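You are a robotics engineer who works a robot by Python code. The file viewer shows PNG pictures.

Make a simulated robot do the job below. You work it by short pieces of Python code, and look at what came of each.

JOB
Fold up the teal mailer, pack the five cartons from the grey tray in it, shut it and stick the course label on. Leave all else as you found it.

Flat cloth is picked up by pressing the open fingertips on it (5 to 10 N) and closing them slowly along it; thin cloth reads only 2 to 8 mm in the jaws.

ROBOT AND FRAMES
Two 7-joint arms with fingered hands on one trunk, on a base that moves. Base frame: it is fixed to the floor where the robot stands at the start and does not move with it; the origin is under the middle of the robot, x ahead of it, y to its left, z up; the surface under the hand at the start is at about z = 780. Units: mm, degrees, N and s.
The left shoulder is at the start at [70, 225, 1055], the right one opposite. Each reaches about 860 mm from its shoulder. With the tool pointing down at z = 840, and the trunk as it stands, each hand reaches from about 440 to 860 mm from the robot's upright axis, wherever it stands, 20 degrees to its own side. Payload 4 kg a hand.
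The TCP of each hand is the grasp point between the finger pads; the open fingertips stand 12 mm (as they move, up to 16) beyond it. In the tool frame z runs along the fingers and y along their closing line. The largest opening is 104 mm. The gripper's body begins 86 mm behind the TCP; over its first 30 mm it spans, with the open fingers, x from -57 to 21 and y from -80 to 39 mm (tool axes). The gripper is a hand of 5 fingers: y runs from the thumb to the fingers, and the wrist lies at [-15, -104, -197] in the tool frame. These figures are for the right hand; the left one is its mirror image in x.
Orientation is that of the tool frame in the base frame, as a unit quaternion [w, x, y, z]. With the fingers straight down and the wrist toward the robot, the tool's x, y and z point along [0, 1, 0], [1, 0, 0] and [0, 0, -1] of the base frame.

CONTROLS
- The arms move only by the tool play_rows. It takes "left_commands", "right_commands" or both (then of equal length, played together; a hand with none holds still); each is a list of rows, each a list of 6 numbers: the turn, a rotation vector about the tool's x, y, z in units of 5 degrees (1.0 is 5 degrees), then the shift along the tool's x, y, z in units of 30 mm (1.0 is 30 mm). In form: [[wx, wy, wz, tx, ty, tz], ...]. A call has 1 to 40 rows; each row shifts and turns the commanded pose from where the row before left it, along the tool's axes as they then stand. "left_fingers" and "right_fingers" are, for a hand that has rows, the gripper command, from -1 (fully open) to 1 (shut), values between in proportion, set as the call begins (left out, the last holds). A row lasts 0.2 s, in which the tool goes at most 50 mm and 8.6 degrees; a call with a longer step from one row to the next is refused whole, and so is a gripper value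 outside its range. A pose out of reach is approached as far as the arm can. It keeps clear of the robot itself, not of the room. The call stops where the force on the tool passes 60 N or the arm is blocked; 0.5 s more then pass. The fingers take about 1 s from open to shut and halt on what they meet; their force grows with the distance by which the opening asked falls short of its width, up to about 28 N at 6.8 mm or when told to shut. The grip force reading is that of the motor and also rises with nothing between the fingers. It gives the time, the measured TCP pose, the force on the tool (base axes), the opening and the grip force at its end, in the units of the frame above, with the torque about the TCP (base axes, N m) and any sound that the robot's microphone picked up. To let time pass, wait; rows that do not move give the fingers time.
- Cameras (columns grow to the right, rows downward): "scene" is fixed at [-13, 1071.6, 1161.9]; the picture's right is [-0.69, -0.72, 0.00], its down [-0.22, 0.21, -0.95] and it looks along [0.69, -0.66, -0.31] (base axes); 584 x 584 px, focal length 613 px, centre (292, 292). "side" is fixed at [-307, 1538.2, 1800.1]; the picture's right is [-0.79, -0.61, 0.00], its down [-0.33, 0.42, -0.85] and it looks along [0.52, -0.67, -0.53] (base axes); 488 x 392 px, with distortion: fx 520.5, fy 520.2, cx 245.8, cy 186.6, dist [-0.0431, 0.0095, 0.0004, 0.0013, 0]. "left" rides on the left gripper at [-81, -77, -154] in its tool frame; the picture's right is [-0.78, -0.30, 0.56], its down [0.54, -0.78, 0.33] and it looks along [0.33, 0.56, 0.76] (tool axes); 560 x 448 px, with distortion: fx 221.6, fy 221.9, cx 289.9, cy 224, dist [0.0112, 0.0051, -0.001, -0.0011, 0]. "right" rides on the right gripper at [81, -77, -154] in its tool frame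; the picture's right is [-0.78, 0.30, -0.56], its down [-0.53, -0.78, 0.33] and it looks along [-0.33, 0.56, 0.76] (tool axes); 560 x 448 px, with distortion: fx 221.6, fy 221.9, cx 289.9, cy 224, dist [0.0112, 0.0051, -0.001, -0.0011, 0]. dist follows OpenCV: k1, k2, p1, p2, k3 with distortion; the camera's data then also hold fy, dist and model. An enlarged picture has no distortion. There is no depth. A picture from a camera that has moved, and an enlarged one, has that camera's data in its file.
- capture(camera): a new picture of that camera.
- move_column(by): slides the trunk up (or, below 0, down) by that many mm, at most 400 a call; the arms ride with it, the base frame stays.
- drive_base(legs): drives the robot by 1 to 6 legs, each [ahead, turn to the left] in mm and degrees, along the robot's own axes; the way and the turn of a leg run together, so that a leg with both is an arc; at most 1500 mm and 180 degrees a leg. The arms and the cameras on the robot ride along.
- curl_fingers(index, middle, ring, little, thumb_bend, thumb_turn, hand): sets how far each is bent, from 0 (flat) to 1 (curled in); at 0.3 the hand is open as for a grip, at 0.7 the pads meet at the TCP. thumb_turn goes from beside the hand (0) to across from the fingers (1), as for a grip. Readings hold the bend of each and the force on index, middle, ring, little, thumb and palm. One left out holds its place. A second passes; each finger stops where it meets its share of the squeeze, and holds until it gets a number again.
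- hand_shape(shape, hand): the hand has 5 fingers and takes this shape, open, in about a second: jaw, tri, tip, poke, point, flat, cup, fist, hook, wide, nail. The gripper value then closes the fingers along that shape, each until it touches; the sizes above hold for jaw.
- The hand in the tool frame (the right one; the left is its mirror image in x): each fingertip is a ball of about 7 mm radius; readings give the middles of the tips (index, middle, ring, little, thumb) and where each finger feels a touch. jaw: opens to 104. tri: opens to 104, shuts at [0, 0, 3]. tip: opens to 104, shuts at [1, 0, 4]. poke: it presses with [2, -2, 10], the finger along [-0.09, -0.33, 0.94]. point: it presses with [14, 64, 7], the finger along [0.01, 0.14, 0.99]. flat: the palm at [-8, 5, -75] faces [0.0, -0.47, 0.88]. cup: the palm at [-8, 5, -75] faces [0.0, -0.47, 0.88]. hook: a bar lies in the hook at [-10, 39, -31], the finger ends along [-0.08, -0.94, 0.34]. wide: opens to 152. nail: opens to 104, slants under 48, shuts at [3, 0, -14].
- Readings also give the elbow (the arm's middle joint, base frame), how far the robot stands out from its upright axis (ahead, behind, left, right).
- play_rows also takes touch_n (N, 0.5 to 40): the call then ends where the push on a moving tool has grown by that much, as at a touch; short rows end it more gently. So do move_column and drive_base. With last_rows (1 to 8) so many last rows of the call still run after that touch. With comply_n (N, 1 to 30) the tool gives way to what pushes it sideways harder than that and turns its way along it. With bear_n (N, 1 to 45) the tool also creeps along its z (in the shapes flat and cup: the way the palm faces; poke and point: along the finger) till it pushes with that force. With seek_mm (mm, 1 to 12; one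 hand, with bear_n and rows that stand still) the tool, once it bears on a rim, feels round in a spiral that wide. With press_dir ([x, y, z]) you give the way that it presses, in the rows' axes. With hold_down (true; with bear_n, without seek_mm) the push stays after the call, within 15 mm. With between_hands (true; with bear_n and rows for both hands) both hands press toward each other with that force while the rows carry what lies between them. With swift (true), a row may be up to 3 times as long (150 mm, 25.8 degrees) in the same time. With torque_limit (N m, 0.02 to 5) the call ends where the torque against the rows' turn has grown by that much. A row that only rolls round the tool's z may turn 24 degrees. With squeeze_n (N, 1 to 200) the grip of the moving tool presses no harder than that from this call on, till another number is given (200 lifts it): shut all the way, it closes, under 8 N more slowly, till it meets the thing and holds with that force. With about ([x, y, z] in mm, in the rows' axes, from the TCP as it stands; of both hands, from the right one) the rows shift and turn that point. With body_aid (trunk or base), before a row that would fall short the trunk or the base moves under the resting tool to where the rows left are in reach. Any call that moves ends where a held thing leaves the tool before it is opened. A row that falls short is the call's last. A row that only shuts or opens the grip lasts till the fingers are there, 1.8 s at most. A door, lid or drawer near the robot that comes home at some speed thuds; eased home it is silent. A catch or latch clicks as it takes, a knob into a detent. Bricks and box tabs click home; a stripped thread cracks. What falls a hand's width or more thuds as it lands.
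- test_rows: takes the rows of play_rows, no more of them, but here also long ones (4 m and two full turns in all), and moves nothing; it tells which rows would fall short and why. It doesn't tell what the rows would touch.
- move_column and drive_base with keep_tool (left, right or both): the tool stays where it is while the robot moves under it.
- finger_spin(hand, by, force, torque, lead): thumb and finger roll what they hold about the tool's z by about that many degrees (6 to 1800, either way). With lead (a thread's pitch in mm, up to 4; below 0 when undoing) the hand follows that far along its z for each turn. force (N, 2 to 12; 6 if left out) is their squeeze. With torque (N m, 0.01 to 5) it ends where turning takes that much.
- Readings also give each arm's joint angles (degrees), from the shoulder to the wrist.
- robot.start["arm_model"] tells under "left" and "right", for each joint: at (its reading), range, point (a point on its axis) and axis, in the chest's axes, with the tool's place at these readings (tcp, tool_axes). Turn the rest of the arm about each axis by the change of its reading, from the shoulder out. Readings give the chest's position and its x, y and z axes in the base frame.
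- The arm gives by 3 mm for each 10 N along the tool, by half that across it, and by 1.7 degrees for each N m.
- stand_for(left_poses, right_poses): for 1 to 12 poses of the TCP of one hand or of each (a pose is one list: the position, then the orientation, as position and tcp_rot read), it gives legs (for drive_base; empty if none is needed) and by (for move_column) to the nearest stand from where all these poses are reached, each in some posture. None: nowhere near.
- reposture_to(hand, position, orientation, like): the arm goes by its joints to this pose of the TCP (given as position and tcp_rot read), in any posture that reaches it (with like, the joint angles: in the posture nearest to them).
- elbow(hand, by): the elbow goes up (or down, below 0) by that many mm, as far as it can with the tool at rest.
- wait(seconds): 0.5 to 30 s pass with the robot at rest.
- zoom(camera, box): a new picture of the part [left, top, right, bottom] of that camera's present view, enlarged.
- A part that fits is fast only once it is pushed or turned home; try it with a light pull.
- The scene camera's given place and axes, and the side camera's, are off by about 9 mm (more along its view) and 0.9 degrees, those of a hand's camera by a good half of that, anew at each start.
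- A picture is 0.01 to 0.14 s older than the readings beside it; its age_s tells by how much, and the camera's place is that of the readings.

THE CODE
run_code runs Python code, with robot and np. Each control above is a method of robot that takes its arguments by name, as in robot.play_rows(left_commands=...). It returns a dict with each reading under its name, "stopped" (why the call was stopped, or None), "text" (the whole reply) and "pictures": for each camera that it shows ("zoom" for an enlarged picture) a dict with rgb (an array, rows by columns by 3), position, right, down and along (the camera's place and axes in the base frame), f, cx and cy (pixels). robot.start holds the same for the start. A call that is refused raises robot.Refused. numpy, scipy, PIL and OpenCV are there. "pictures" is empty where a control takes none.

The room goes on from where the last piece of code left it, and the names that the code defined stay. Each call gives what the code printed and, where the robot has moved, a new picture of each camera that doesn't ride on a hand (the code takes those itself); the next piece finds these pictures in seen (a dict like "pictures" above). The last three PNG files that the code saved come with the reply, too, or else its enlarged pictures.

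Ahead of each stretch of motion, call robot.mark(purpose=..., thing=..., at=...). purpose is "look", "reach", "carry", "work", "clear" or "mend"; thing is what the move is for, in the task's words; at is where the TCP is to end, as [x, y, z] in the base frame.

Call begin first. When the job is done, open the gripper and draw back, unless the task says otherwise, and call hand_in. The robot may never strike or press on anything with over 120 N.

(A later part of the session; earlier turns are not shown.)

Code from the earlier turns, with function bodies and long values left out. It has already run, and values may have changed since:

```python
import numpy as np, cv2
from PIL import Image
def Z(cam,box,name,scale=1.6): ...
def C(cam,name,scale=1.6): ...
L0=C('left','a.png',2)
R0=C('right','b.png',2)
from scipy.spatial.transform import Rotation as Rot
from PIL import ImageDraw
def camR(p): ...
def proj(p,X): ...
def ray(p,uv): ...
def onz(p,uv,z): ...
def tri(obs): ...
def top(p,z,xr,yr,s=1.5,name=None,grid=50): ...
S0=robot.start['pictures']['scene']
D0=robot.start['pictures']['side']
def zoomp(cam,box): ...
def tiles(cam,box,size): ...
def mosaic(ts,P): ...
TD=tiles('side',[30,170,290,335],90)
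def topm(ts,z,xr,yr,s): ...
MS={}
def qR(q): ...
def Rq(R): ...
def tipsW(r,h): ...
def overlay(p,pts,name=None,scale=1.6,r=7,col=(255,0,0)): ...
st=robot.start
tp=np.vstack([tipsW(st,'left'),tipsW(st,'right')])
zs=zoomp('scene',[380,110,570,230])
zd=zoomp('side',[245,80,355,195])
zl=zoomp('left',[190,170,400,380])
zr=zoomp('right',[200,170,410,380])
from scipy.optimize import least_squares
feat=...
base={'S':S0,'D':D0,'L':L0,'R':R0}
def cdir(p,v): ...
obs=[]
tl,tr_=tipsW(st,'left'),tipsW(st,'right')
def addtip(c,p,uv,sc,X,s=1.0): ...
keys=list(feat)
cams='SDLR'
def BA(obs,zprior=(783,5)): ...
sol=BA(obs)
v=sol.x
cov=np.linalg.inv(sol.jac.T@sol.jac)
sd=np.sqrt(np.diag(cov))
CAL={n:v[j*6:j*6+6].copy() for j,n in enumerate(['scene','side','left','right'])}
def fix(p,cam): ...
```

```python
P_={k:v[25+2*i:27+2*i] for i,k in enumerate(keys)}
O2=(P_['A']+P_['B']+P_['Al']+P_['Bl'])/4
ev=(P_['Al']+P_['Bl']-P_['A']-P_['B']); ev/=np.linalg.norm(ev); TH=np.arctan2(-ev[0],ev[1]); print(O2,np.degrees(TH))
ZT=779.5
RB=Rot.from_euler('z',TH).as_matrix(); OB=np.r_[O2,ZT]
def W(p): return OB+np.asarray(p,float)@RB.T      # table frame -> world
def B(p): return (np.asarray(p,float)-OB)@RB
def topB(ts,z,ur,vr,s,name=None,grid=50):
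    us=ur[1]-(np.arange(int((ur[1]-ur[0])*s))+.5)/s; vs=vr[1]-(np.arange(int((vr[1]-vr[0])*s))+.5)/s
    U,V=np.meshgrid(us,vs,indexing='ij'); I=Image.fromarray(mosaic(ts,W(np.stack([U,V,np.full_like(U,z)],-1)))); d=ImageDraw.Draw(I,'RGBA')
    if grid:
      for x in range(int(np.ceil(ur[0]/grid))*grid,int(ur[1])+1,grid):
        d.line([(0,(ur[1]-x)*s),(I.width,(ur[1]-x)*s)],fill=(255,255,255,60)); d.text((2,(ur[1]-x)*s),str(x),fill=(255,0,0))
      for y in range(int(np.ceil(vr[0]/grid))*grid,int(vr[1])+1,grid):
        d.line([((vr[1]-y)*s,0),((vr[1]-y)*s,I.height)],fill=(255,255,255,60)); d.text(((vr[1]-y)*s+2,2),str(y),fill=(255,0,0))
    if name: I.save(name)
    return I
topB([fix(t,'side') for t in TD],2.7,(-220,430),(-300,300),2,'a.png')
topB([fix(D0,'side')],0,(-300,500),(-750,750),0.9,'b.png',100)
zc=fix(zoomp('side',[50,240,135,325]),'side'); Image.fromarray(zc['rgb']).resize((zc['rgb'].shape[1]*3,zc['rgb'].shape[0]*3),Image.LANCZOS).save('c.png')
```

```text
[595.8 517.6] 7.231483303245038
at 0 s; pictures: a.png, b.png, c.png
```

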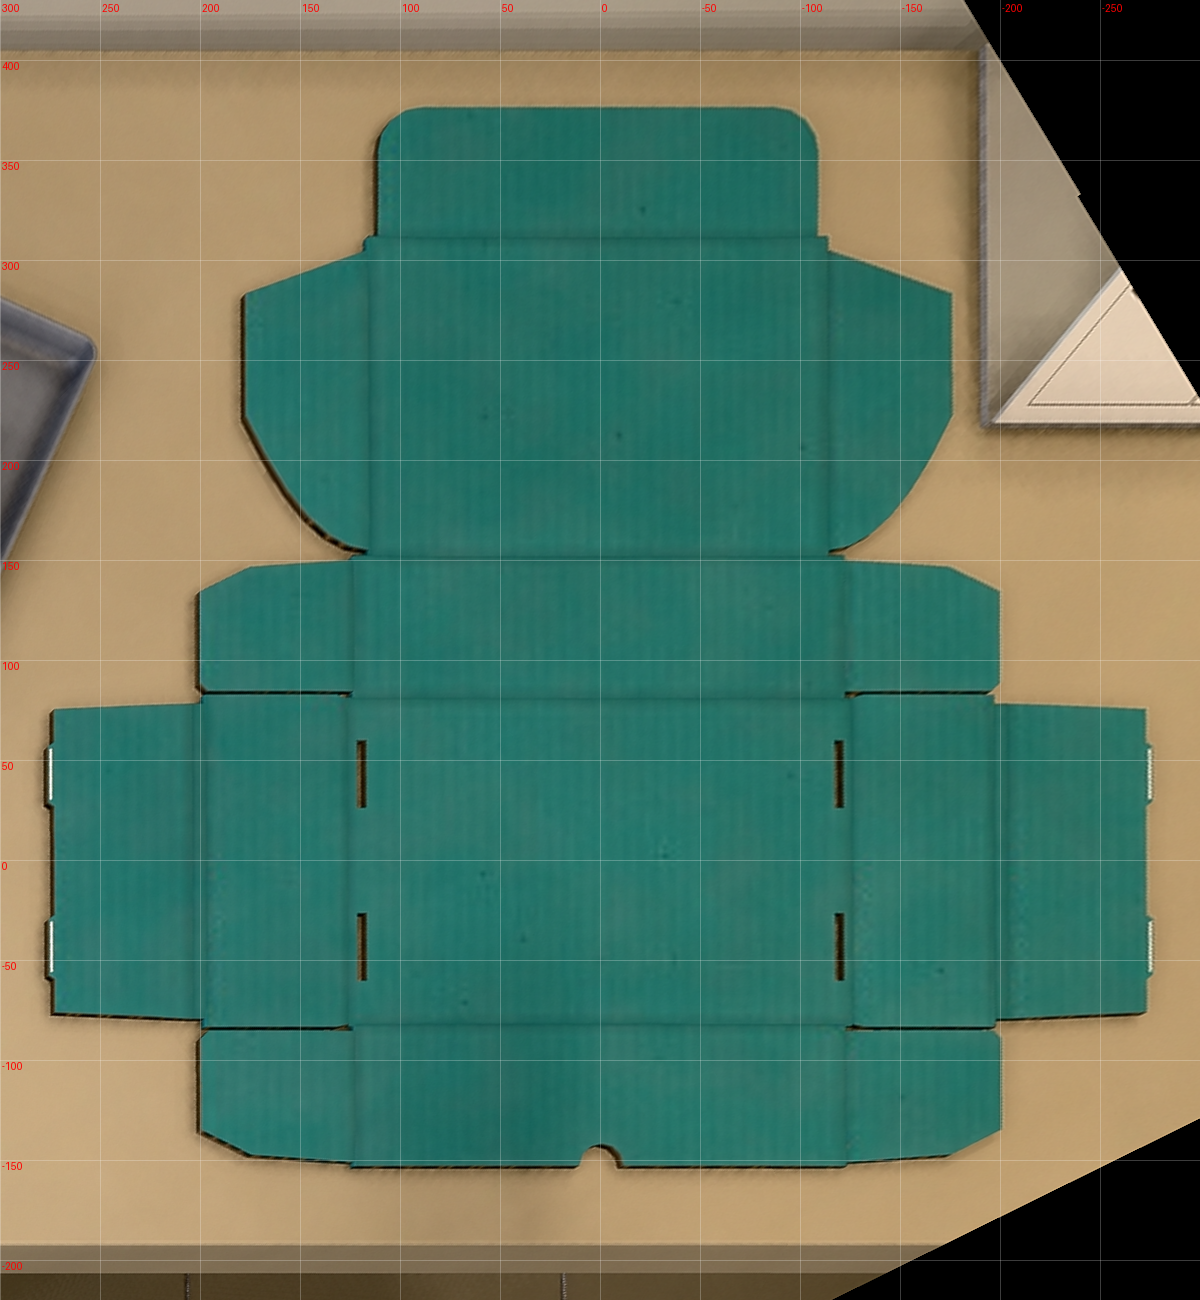

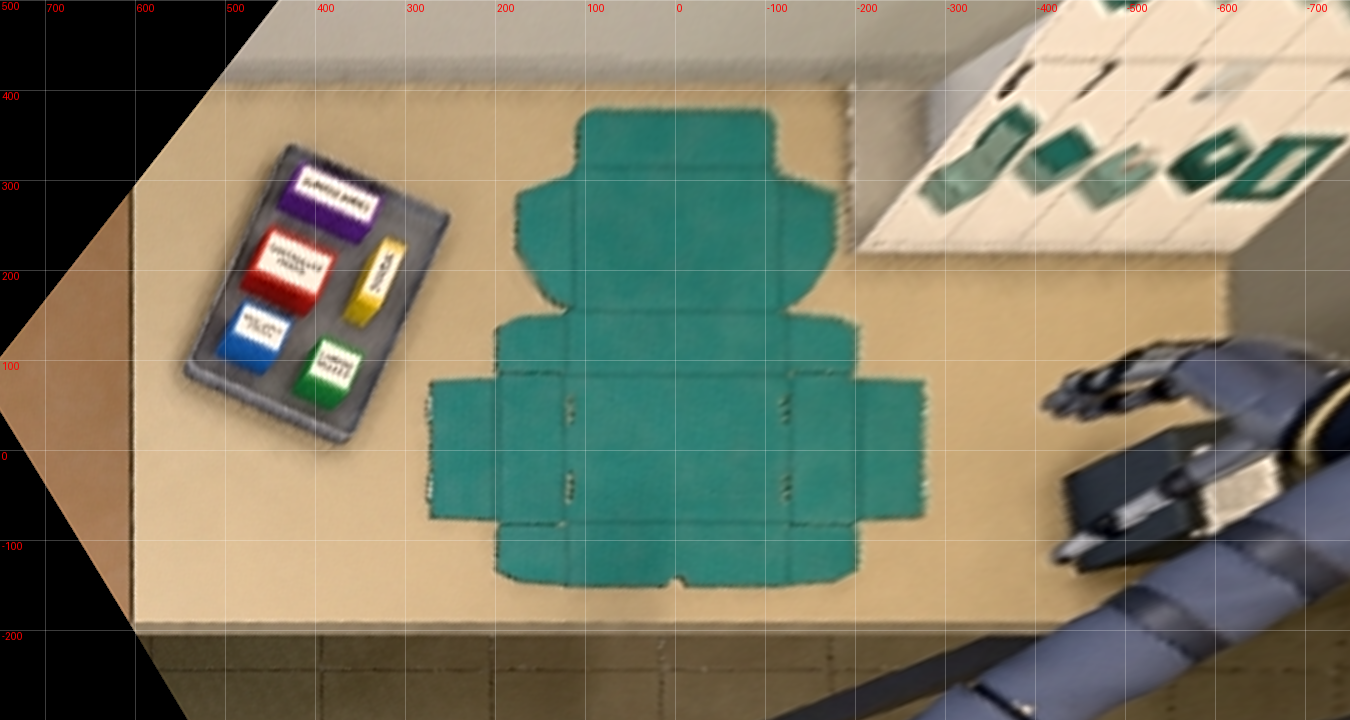

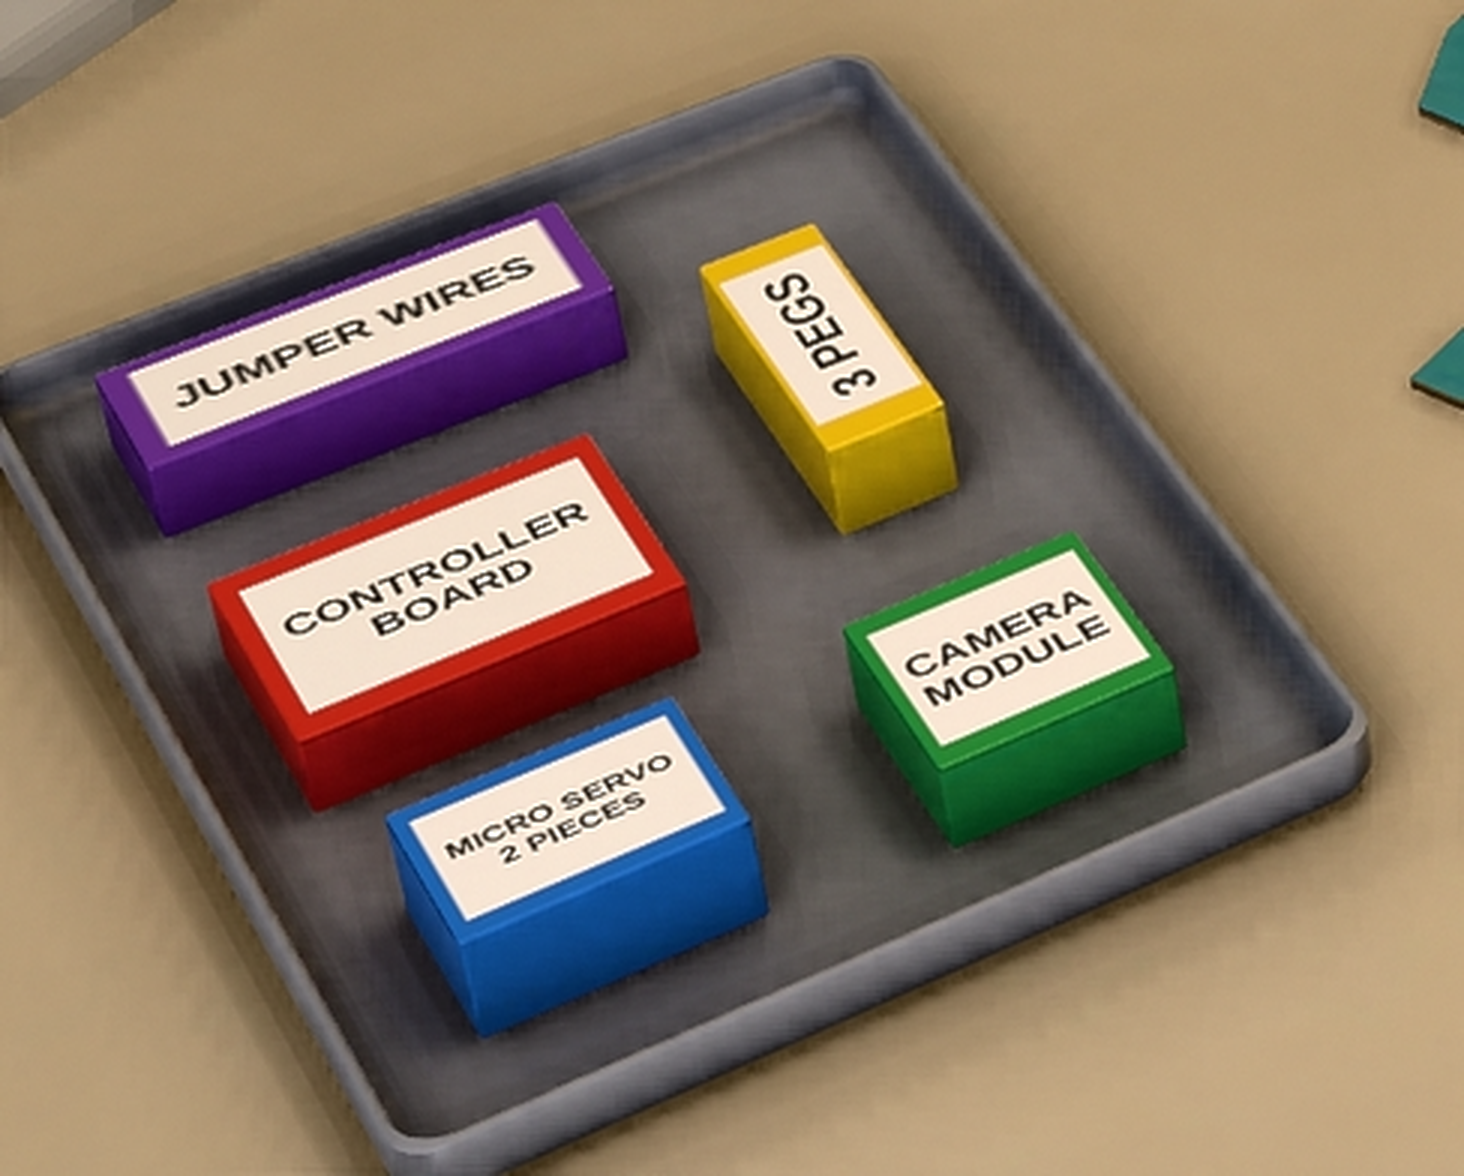

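```python
AM=st['arm_model']
def FK(h,q,full=False):
    m=AM[h]; R=np.eye(3); t=np.zeros(3); pts=[];axs=[]
    for i in range(7):
        a=np.array(m['axis'][i]); a=a/np.linalg.norm(a); p=np.array(m['point'][i])
        pts.append(R@p+t); axs.append(R@a)
        Ri=Rot.from_rotvec(a*np.radians(q[i]-m['at'][i])).as_matrix()
        t=R@(p-Ri@p)+t; R=R@Ri
    P=R@np.array(m['tcp'])+t; Rt=R@np.array(m['tool_axes']).T
    return (P,Rt,np.array(pts),np.array(axs)) if full else (P,Rt)
def IK(h,P,R,q0,it=60,center=0.0):
    rg=np.array(AM[h]['range']); lo,hi=rg[:,0]+3,rg[:,1]-3; q=np.clip(np.array(q0,float),lo,hi)
    for k in range(it):
        p,r,pts,axs=FK(h,q,True); e=np.r_[(P-p)/200,Rot.from_matrix(R@r.T).as_rotvec()]
        if np.linalg.norm(e)<1e-3 and (center==0 or k>15): break
        J=np.vstack([np.cross(axs,p-pts).T/200,axs.T]); act=np.ones(7)
        x=(q-(lo+hi)/2)/((hi-lo)/2); g=-center*x**5 if k<it-10 else 0*x
        for _ in range(3):
            Ja=J*act; Ji=Ja.T@np.linalg.inv(Ja@Ja.T+1e-3*np.eye(6)); dq=Ji@e+(np.eye(7)-Ji@Ja)@(g*act)
            bad=((q<=lo+1e-6)&(dq<0))|((q>=hi-1e-6)&(dq>0))
            if not (bad&(act>0)).any(): break
            act[bad]=0
        dq=dq*min(1,0.4/max(1e-9,np.abs(dq).max())); q=np.clip(q+np.degrees(dq),lo,hi)
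    p,r,pts,axs=FK(h,q,True)
    return q,np.linalg.norm(P-p),np.degrees(np.linalg.norm(Rot.from_matrix(R@r.T).as_rotvec())),pts
R0_=np.array([[0,1,0],[1,0,0],[0,0,-1.]]).T
def ori(yaw=0,pitch=0,roll=0):
    # table frame. yaw: tool y from +u toward +v; pitch>0: tool z leans toward tool y (thumb lower); roll about tool y
    return Rot.from_euler('z',yaw,degrees=True).as_matrix()@R0_@Rot.from_euler('x',-pitch,degrees=True).as_matrix()@Rot.from_euler('y',roll,degrees=True).as_matrix()
print(ori(0,30).round(2).tolist())
def chk(h,p,R,stand=(-600,0),cz=1054,q0=None):
    P=np.array([p[0]-stand[0],p[1]-stand[1],p[2]+ZT-cz])
    q,e,a,pts=IK(h,P,R,q0 if q0 is not None else [20,45,-10,90,0,0,0],center=0.3)
    return q.round(0),round(e,1),round(a,1),'elbow',(pts[3]+[stand[0],stand[1],cz-ZT]).round(0),'wrist',(pts[5]+[stand[0],stand[1],cz-ZT]).round(0)
for cz in (1054,1200,1350):
  print('cz',cz)
  for nm,h,p,R in [('hold','right',(-30,-50,10),ori(45,0)),('hold','right',(-30,-50,10),ori(45,25)),('front','left',(-140,50,15),ori(0,30)),('side','left',(0,260,15),ori(-90,30)),('side','left',(-60,260,15),ori(-45,30)),('pinch','left',(0,122,30),ori(-90,0)),('dust','left',(250,170,15),ori(-90,30)),('dust','left',(210,160,15),ori(-60,30)),('ear','left',(150,180,15),ori(0,-20))]:
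    print(nm,h,*chk(h,p,R,cz=cz))
```

```text
[[0.0, 0.87, 0.5], [1.0, 0.0, 0.0], [0.0, 0.5, -0.87]]
cz 1054
hold right [ 57.  29. -57.  98.  56. -71.  11.] 0.0 0.0 elbow [-275. -372.  123.] wrist [ -93. -135.  207.]
hold right [ 41.  38. -51. 108.  46. -43.  11.] 0.0 0.0 elbow [-343. -417.   81.] wrist [-145. -187.  145.]
front left [  0.   3. -40. 133. -36. -75.  32.] 0.0 0.0 elbow [-512.  230.  -55.] wrist [-329.   65.  134.]
side left [ 76.  44. -92.  45. -21.  83.  77.] 0.0 0.0 elbow [-285.  438.  214.] wrist [ 15. 449. 134.]
side left [ 35.  74. -51. 106. 120. -20. -52.] 0.0 0.0 elbow [-457.  537.  194.] wrist [-183.  404.  134.]
pinch left [ 77.  33. -76.  70. 108. -72. -59.] 0.0 0.0 elbow [-249.  389.  215.] wrist [ 15. 226. 227.]
dust left [  80.   12. -108.    5.   -1.   86.   75.] 152.0 7.7 elbow [-209.  273.  214.] wrist [ 92. 330. 161.]
dust left [ 80.  22. -99.  28.  -9.  50.  88.] 43.7 2.4 elbow [-223.  331.  215.] wrist [ 78. 321. 139.]
ear left [ 88.  -4. -43.   5.  42. -68.   2.] 53.1 8.6 elbow [-202.  189.  276.] wrist [108. 163. 269.]
cz 1200
hold right [ 42.  25. -56.  86.  46. -57.   2.] 0.0 0.0 elbow [-318. -349.  199.] wrist [ -93. -134.  207.]
hold right [ 33.  35. -59.  92.  43. -22.   3.] 0.0 0.0 elbow [-368. -398.  190.] wrist [-145. -186.  145.]
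front left [-14.   2. -33. 113. -48. -46.  46.] 0.1 0.0 elbow [-591.  227.   96.] wrist [-329.   65.  134.]
side left [ 62.  22. -78.   5. -31.  96.  59.] 14.5 0.4 elbow [-253.  332.  276.] wrist [  3. 444. 141.]
side left [ 51.  65. -91.  89.  24.  18.  41.] 0.0 0.0 elbow [-405.  514.  321.] wrist [-183.  404.  134.]
pinch left [ 67.  28. -83.  58. 111. -61. -73.] 0.1 0.0 elbow [-253.  363.  306.] wrist [ 15. 227. 227.]
dust left [  73.   22. -103.   28.   -5.   67.   67.] 190.2 10.2 elbow [-233.  331.  324.] wrist [ 54. 323. 204.]
dust left [  71.   21. -108.   28.    8.   45.   71.] 84.2 3.5 elbow [-234.  323.  312.] wrist [ 44. 309. 174.]
ear left [ 63.   6. -41.  28.  32. -67.  14.] 40.4 2.7 elbow [-229.  245.  285.] wrist [ 73. 189. 239.]
cz 1350
hold right [ 36.  16. -60.  60.  49. -36. -13.] 0.0 0.0 elbow [-333. -300.  316.] wrist [ -93. -134.  207.]
hold right [ 38.  25. -82.  60.  38.   7.  14.] 0.0 0.0 elbow [-338. -345.  330.] wrist [-145. -186.  145.]
front left [-13.  -3. -26.  83.  98.  26. -97.] 0.2 0.0 elbow [-585.  200.  246.] wrist [-329.   65.  133.]
side left [ 51.  20. -85.   5. -21.  87.  49.] 80.9 3.7 elbow [-283.  320.  373.] wrist [-55. 421. 188.]
side left [ 32.  44. -76.  55.  12.  33.  40.] 0.0 0.0 elbow [-393.  439.  360.] wrist [-183.  404.  134.]
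pinch left [ 57.   5. -81.  10. -60.  62.  74.] 2.2 0.3 elbow [-252.  234.  393.] wrist [ 12. 226. 228.]
dust left [ 61.  11. -96.   5.  -8.  74.  58.] 235.3 11.9 elbow [-245.  266.  408.] wrist [ 21. 317. 257.]
dust left [  58.    9. -103.    5.    9.   53.   62.] 141.2 5.0 elbow [-254.  257.  392.] wrist [  6. 299. 228.]
ear left [ 59.  -2. -43.   5.  31. -44.   9.] 85.1 4.9 elbow [-241.  197.  413.] wrist [ 27. 179. 257.]
at 0 s; pictures: none, as the robot has not moved
```

```python
for stand in ((-420,0),(-440,0),(-460,0)):
 for cz in (1054,1120):
  print('stand',stand,'cz',cz)
  for nm,h,p,R in [('hold','right',(-40,-30,10),ori(60,20)),('hook','left',(285,146,10),ori(0,-15)),('hook','left',(285,146,10),ori(10,0)),('mid','left',(230,146,160),ori(0,0)),('end','left',(-40,146,190),ori(0,10)),('end','left',(-40,146,190),ori(-20,20))]:
    print(' ',nm,h,*chk(h,p,R,stand=stand,cz=cz))
r=robot.test_rows(left_commands=[[0,0,0,0,3,3]]); print(r['text'])
```

```text
stand (-420, 0) cz 1054
  hold right [ 28.  46. -49. 137.  44. -53.  11.] 0.0 0.0 elbow [-228. -454.   69.] wrist [-110. -181.  160.]
  hook left [ 65.   9. -37.  53.  30. -87.  22.] 0.0 0.0 elbow [-47. 267. 151.] wrist [235. 161. 227.]
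  hook left [ 51.   6. -25.  72.   6. -85.  31.] 0.0 0.0 elbow [-83. 253.  83.] wrist [180. 143. 207.]
  mid left [ 72.  25. -47.  88.  41. -97.  41.] 0.2 0.0 elbow [-56. 353. 194.] wrist [126. 161. 357.]
  end left [ 139.   46. -111.  141.   82.  -78.   95.] 20.5 6.6 elbow [-184.  447.  454.] wrist [-140.  147.  390.]
  end left [ 143.   61. -121.  141.   79.  -55.   64.] 36.1 11.5 elbow [-238.  505.  408.] wrist [-123.  218.  383.]
stand (-420, 0) cz 1120
  hold right [ 20.  46. -52. 131.  39. -44.   6.] 0.0 0.0 elbow [-257. -451.  118.] wrist [-110. -181.  160.]
  hook left [ 60.   7. -34.  49.  25. -80.  20.] 0.0 0.0 elbow [-58. 255. 188.] wrist [235. 161. 227.]
  hook left [ 46.   5. -24.  68.   3. -77.  30.] 0.0 0.0 elbow [-101.  245.  124.] wrist [180. 143. 207.]
  mid left [ 58.  21. -37.  90.  29. -96.  35.] 0.1 0.0 elbow [-75. 330. 191.] wrist [126. 161. 357.]
  end left [ 135.   38. -124.  141.   71.  -71.  104.] 31.0 9.6 elbow [-153.  416.  524.] wrist [-120.  137.  392.]
  end left [ 137.   60. -133.  141.   61.  -44.   71.] 46.3 13.8 elbow [-218.  503.  461.] wrist [-101.  228.  376.]
stand (-440, 0) cz 1054
  hold right [ 30.  46. -49. 134.  47. -52.   9.] 0.0 0.0 elbow [-237. -450.   72.] wrist [-110. -181.  160.]
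  hook left [ 69.   6. -36.  43.  30. -83.  19.] 0.0 0.0 elbow [-57. 249. 171.] wrist [235. 161. 227.]
  hook left [ 54.   5. -26.  66.   7. -82.  30.] 0.0 0.0 elbow [-92. 247.  98.] wrist [180. 143. 207.]
  mid left [ 71.  21. -42.  83.  37. -96.  36.] 0.1 0.0 elbow [-70. 331. 186.] wrist [126. 161. 357.]
  end left [ 131.   48. -106.  141.   76.  -81.   94.] 13.0 4.1 elbow [-190.  458.  425.] wrist [-153.  153.  381.]
  end left [ 134.   63. -113.  141.   72.  -58.   66.] 28.2 8.8 elbow [-245.  510.  385.] wrist [-138.  219.  372.]
stand (-440, 0) cz 1120
  hold right [ 23.  45. -53. 127.  42. -43.   4.] 0.0 0.0 elbow [-264. -448.  121.] wrist [-110. -181.  160.]
  hook left [ 64.   4. -33.  37.  25. -75.  17.] 0.0 0.0 elbow [-66. 237. 213.] wrist [235. 161. 227.]
  hook left [ 49.   4. -24.  61.   3. -74.  30.] 0.0 0.0 elbow [-108.  239.  140.] wrist [180. 143. 207.]
  mid left [ 60.  19. -37.  85.  28. -93.  32.] 0.1 0.0 elbow [-88. 319. 196.] wrist [126. 161. 357.]
  end left [ 128.   43. -118.  141.   65.  -75.  102.] 22.7 6.8 elbow [-164.  436.  489.] wrist [-135.  145.  385.]
  end left [ 128.   62. -125.  141.   56.  -49.   72.] 37.4 10.8 elbow [-229.  508.  435.] wrist [-120.  226.  367.]
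stand (-460, 0) cz 1054
  hold right [ 33.  45. -50. 130.  50. -51.   7.] 0.0 0.0 elbow [-247. -447.   75.] wrist [-110. -181.  160.]
  hook left [ 74.   2. -35.  28.  29. -76.  14.] 0.0 0.0 elbow [-68. 225. 202.] wrist [235. 161. 227.]
  hook left [ 58.   4. -26.  58.   7. -78.  29.] 0.0 0.0 elbow [-101.  240.  115.] wrist [180. 143. 207.]
  mid left [ 72.  19. -41.  77.  35. -94.  32.] 0.1 0.0 elbow [-84. 317. 190.] wrist [126. 161. 357.]
  end left [122.  50. -98. 141.  70. -85.  92.] 5.2 1.6 elbow [-197.  467.  391.] wrist [-168.  158.  372.]
  end left [ 121.   64. -102.  141.   66.  -62.   66.] 19.9 6.0 elbow [-250.  514.  354.] wrist [-154.  218.  362.]
stand (-460, 0) cz 1120
  hold right [ 26.  44. -53. 124.  46. -43.   1.] 0.0 0.0 elbow [-272. -443.  121.] wrist [-110. -181.  160.]
  hook left [ 73.  -0. -42.  17.  35. -65.  13.] 0.0 0.0 elbow [-70. 211. 261.] wrist [235. 161. 228.]
  hook left [ 53.   3. -24.  53.   4. -70.  29.] 0.0 0.0 elbow [-114.  231.  159.] wrist [180. 143. 207.]
  mid left [ 62.  17. -36.  79.  27. -91.  30.] 0.1 0.0 elbow [-101.  308.  204.] wrist [126. 161. 357.]
  end left [ 118.   47. -110.  141.   59.  -80.   98.] 14.0 4.1 elbow [-177.  454.  447.] wrist [-152.  152.  377.]
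  end left [ 114.   64. -112.  141.   50.  -54.   71.] 28.0 7.7 elbow [-241.  514.  400.] wrist [-139.  223.  359.]
every row is in reach
left fingertips at the last pose, as now bent (base frame): [[523.0, 450.0, 956.0], [524.0, 467.0, 955.0], [525.0, 484.0, 959.0], [522.0, 499.0, 978.0], [406.0, 456.0, 957.0]]
at 0 s; pictures: scene, side
```

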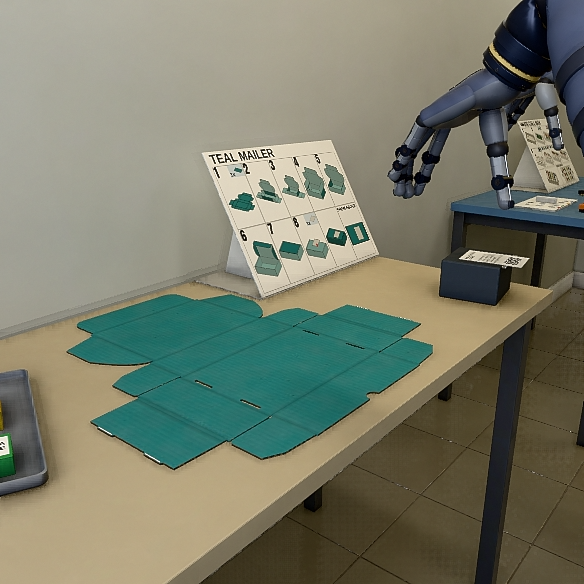

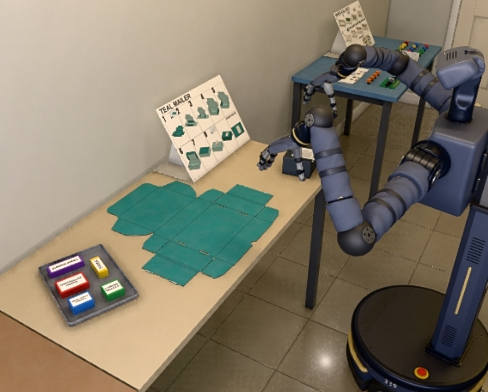

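```python
LAST=dict(st)
def upd(r):
    global LAST
    LAST={**LAST,**{k:v for k,v in r.items() if k not in('pictures',)}}; return r
def pose(h,r=None):
    r=r or LAST; return B(r[h+'_position']), RB.T@qR(r[h+'_tcp_rot'])
def tipsB(h,r=None): return B(tipsW(r or LAST,h))
def standB():
    x,y,hd=LAST['robot x, y, heading']; return np.r_[B([x,y,0])[:2],hd-np.degrees(TH)]
def ypr(R):
    M=R@R0_.T; e=Rot.from_matrix(M).as_euler('ZYX',degrees=True); return np.array([e[0],-e[1],e[2]])
def show(r,hs=('left','right')):
    print('t',r.get('time'),'stopped:',r.get('stopped'),'| stand',standB(),'cz',LAST['chest position'][2])
    for h in hs:
        p,R=pose(h); print(' ',h,'p',p,'ypr',ypr(R),'F',RB.T@np.array(LAST[h+'_wrist_force']),'w',LAST[h+'_gripper_width'],'ff',LAST[h+'_finger forces'],'q',np.round(LAST[h+'_joint angles']),'el',B(LAST[h+'_elbow']).round())
    known=('time','left_','right_','trunk travel','robot x','stands out','chest ','at ')
    for l in r['text'].split('\n'):
        if l and (not l.startswith(known) or 'touch' in l or 'mean' in l): print('  >',l)
def mark(purpose,thing,p): robot.mark(purpose=purpose,thing=thing,at=[round(float(x),1) for x in W(p)])
x,y,hd=st['robot x, y, heading']; tgt=W([-455,0,0])[:2]; d=tgt-[x,y]; a=np.degrees(np.arctan2(d[1],d[0]))
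legs=[[0,float(a-hd)],[float(np.linalg.norm(d)),0],[0,float(np.degrees(TH)-a)]]; print(legs)
mark('reach','teal mailer',(-80,456,270))
r=upd(robot.drive_base(legs=legs)); show(r); print(r['text'])
```

```text
[[0, 72.75205940865811], [483.2448740485643, 0], [0, -65.62057610541306]]
t 9.0 stopped: None | stand [-450.8    8.7    0.6] cz 1054.9
  left p [-82.1 469.6 268.8] ypr [ 0.5 -0.   0. ] F [0.2 0.9 0.8] w 103.8 ff [0.0, 0.0, 0.1, 0.0, 0.0, 0.1] q [   8.   78.   43.  117.   87. -106.   19.] el [-364.  561.  227.]
  right p [ 53.4  55.1 296.5] ypr [ 0.5 -0.1 -0.1] F [ 0.1 -0.2 -0.2] w 103.4 ff [0.0, 0.1, 0.0, 0.1, 0.0, 0.0] q [ 111.   11.  -76.   93. -105.  102. -102.] el [ -75. -254.  400.]
time: 9.0
left_position: [455.2, 973.2, 1048.3]
left_tcp_rot: [0.0, 0.658, 0.753, 0.0]
left_wrist_force: [0.1, 0.9, 0.8]
left_torque: [0.01, -0.02, 0.0]
left_gripper_width: 103.8
left_grasp_force: 0.0
left_shape: jaw
left_bend: [0.3, 0.3, 0.3, 0.3, 0.3, 0.97]
left_finger forces: [0.0, 0.0, 0.1, 0.0, 0.0, 0.1]
left_fingertips: [[-6.3, 58.7, 3.9], [10.6, 59.2, 4.3], [28.3, 60.2, 0.2], [43.4, 56.5, -19.6], [-0.1, -59.0, 2.2]]
left_joint angles: [7.9, 78.4, 42.8, 116.7, 86.7, -106.3, 19.3]
left_elbow: [163.7, 1028.2, 1006.4]
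right_position: [641.8, 579.0, 1076.0]
right_tcp_rot: [0.0, 0.658, 0.753, -0.001]
right_wrist_force: [0.1, -0.2, -0.2]
right_torque: [0.01, 0.0, -0.02]
right_gripper_width: 103.4
right_grasp_force: 0.1
right_shape: jaw
right_bend: [0.3, 0.3, 0.3, 0.3, 0.3, 0.97]
right_finger forces: [0.0, 0.1, 0.0, 0.1, 0.0, 0.0]
right_fingertips: [[6.6, 58.1, 3.0], [-10.5, 59.2, 4.1], [-28.2, 58.4, 0.0], [-43.2, 57.2, -19.0], [-0.2, -58.7, 2.3]]
right_joint angles: [111.3, 10.7, -75.5, 92.7, -105.2, 101.8, -101.5]
right_elbow: [553.5, 256.5, 1179.1]
trunk travel left (down, up): [-550.0, 390.0]
robot x, y, heading: [147.5, 469.5, 7.8]
stands out: [583.0, 270.0, 618.0, 331.0]
chest position: [145.7, 470.4, 1054.9]
chest axes: [[0.9908, 0.1352, 0.0], [-0.1352, 0.9908, -0.0005], [-0.0001, 0.0005, 1.0]]
at 9 s; pictures: scene, side
```

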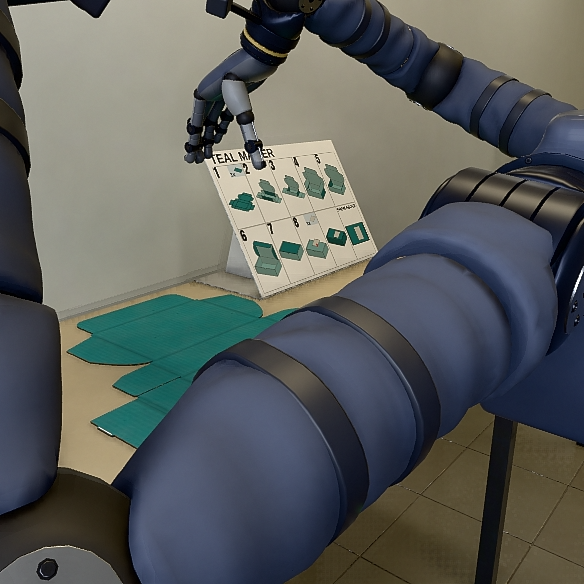

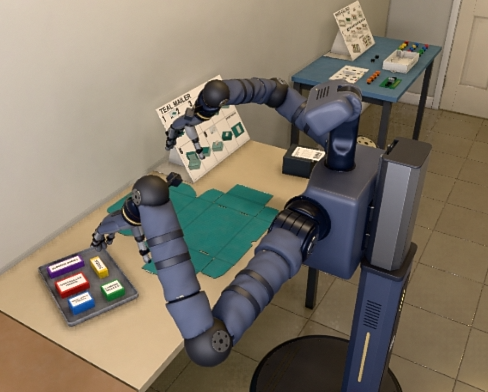

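```python
def cap(cam,name=None,scale=2):
    p=fix(robot.capture(camera=cam)['pictures'][cam],cam)
    if name: Image.fromarray(p['rgb']).resize((int(p['rgb'].shape[1]*scale),int(p['rgb'].shape[0]*scale)),Image.LANCZOS).save(name)
    return p
def zf(cam,box,name=None,scale=2):
    p=fix(zoomp(cam,box),cam)
    if name: Image.fromarray(p['rgb']).resize((int(p['rgb'].shape[1]*scale),int(p['rgb'].shape[0]*scale)),Image.LANCZOS).save(name)
    return p
L1=cap('left','a.png'); R1=cap('right','b.png')
topB([R1],2.7,(-220,430),(-300,300),1.5,'c.png')
```

```text
at 9 s; pictures: a.png, b.png, c.png
```

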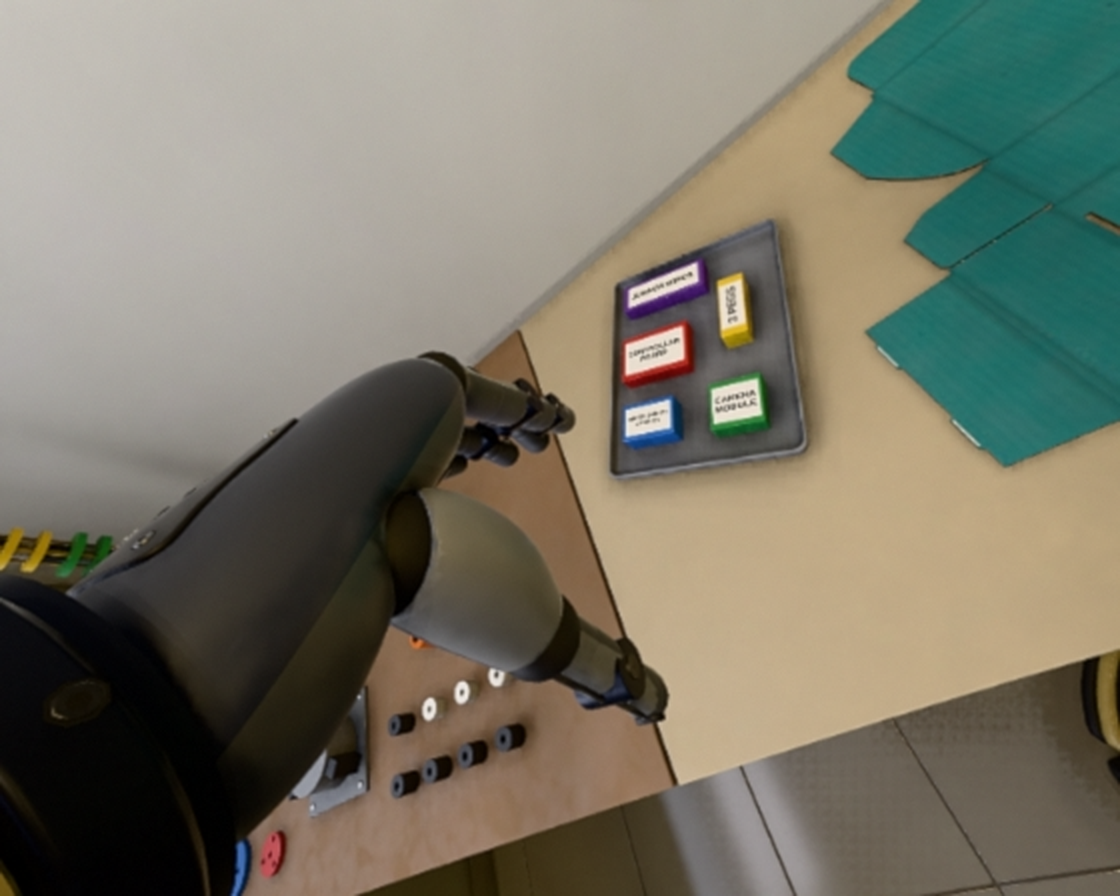

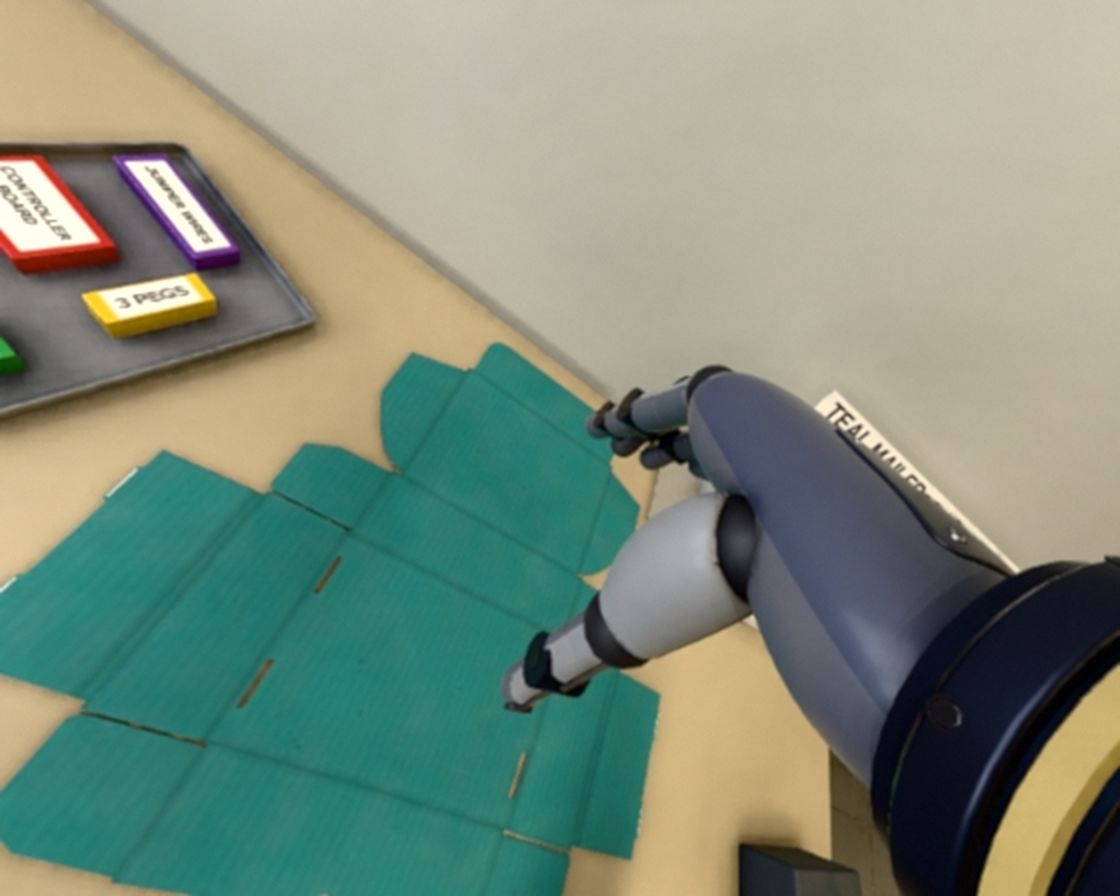

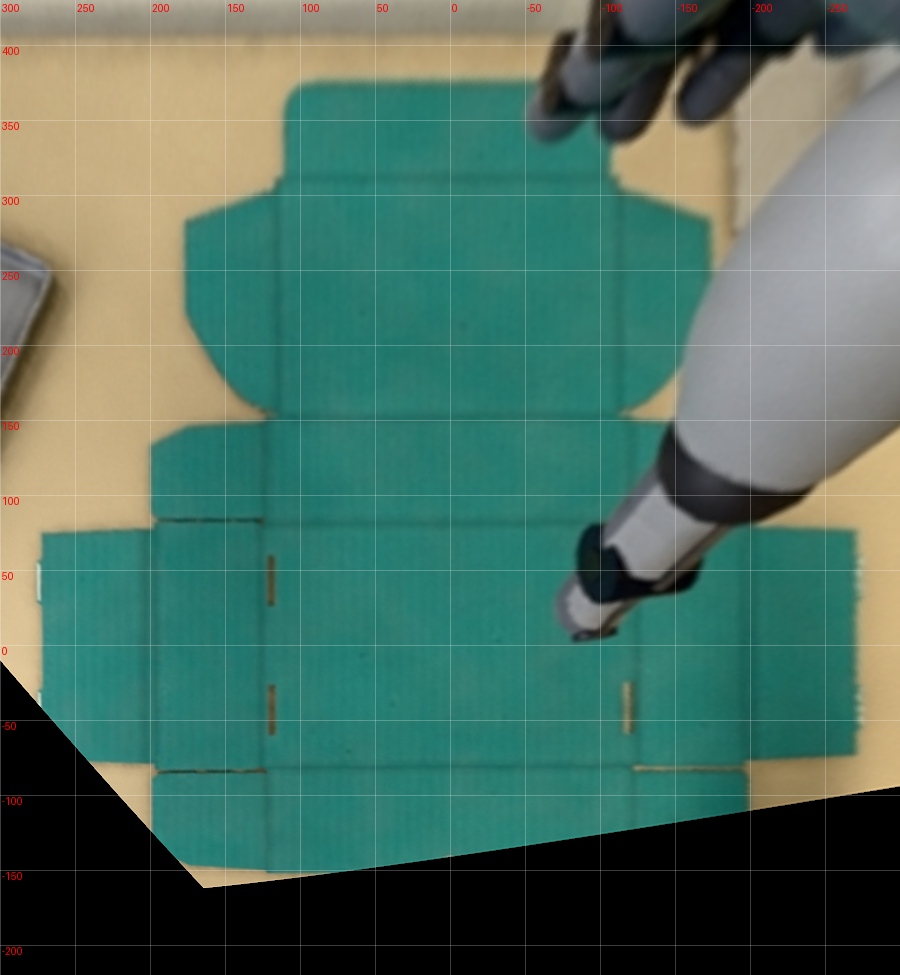

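```python
ZTRAY=zf('left',[290,100,420,245],'a.png',2.4)
ZJ=zf('scene',[165,0,345,180],None); JAWR=dict(LAST)
mark('reach','teal mailer',(-40,-30,10))
r=upd(robot.hand_shape(shape='poke',hand='right')); print(r['right_fingertips'],r['right_bend'])
r=upd(robot.hand_shape(shape='nail',hand='left')); print(r['left_fingertips'],r['left_bend'],r['left_gripper_width'])
ZP=zf('scene',[165,0,345,180],None); POKER=dict(LAST)
im=Image.new('RGB',(1168,584)); im.paste(Image.fromarray(ZJ['rgb']),(0,0)); im.paste(Image.fromarray(ZP['rgb']),(584,0)); im.resize((1752,876),Image.LANCZOS).save('b.png')
cap('left','c.png')
```

```text
[[3.2, -1.3, 3.3], [-8.9, -3.7, -42.0], [-25.9, -8.2, -48.7], [-38.4, -9.4, -55.0], [13.7, 0.8, -35.8]] [0.71, 0.9, 0.91, 0.92, 1.0, 0.89]
[[-0.4, 58.6, 2.4], [8.9, -3.9, -45.1], [24.8, -7.8, -49.3], [36.6, -9.4, -56.2], [-0.1, -59.0, 2.2]] [0.31, 0.92, 0.92, 0.92, 0.3, 0.97] 103.4
at 11 s; pictures: scene, side, a.png, b.png, c.png
```

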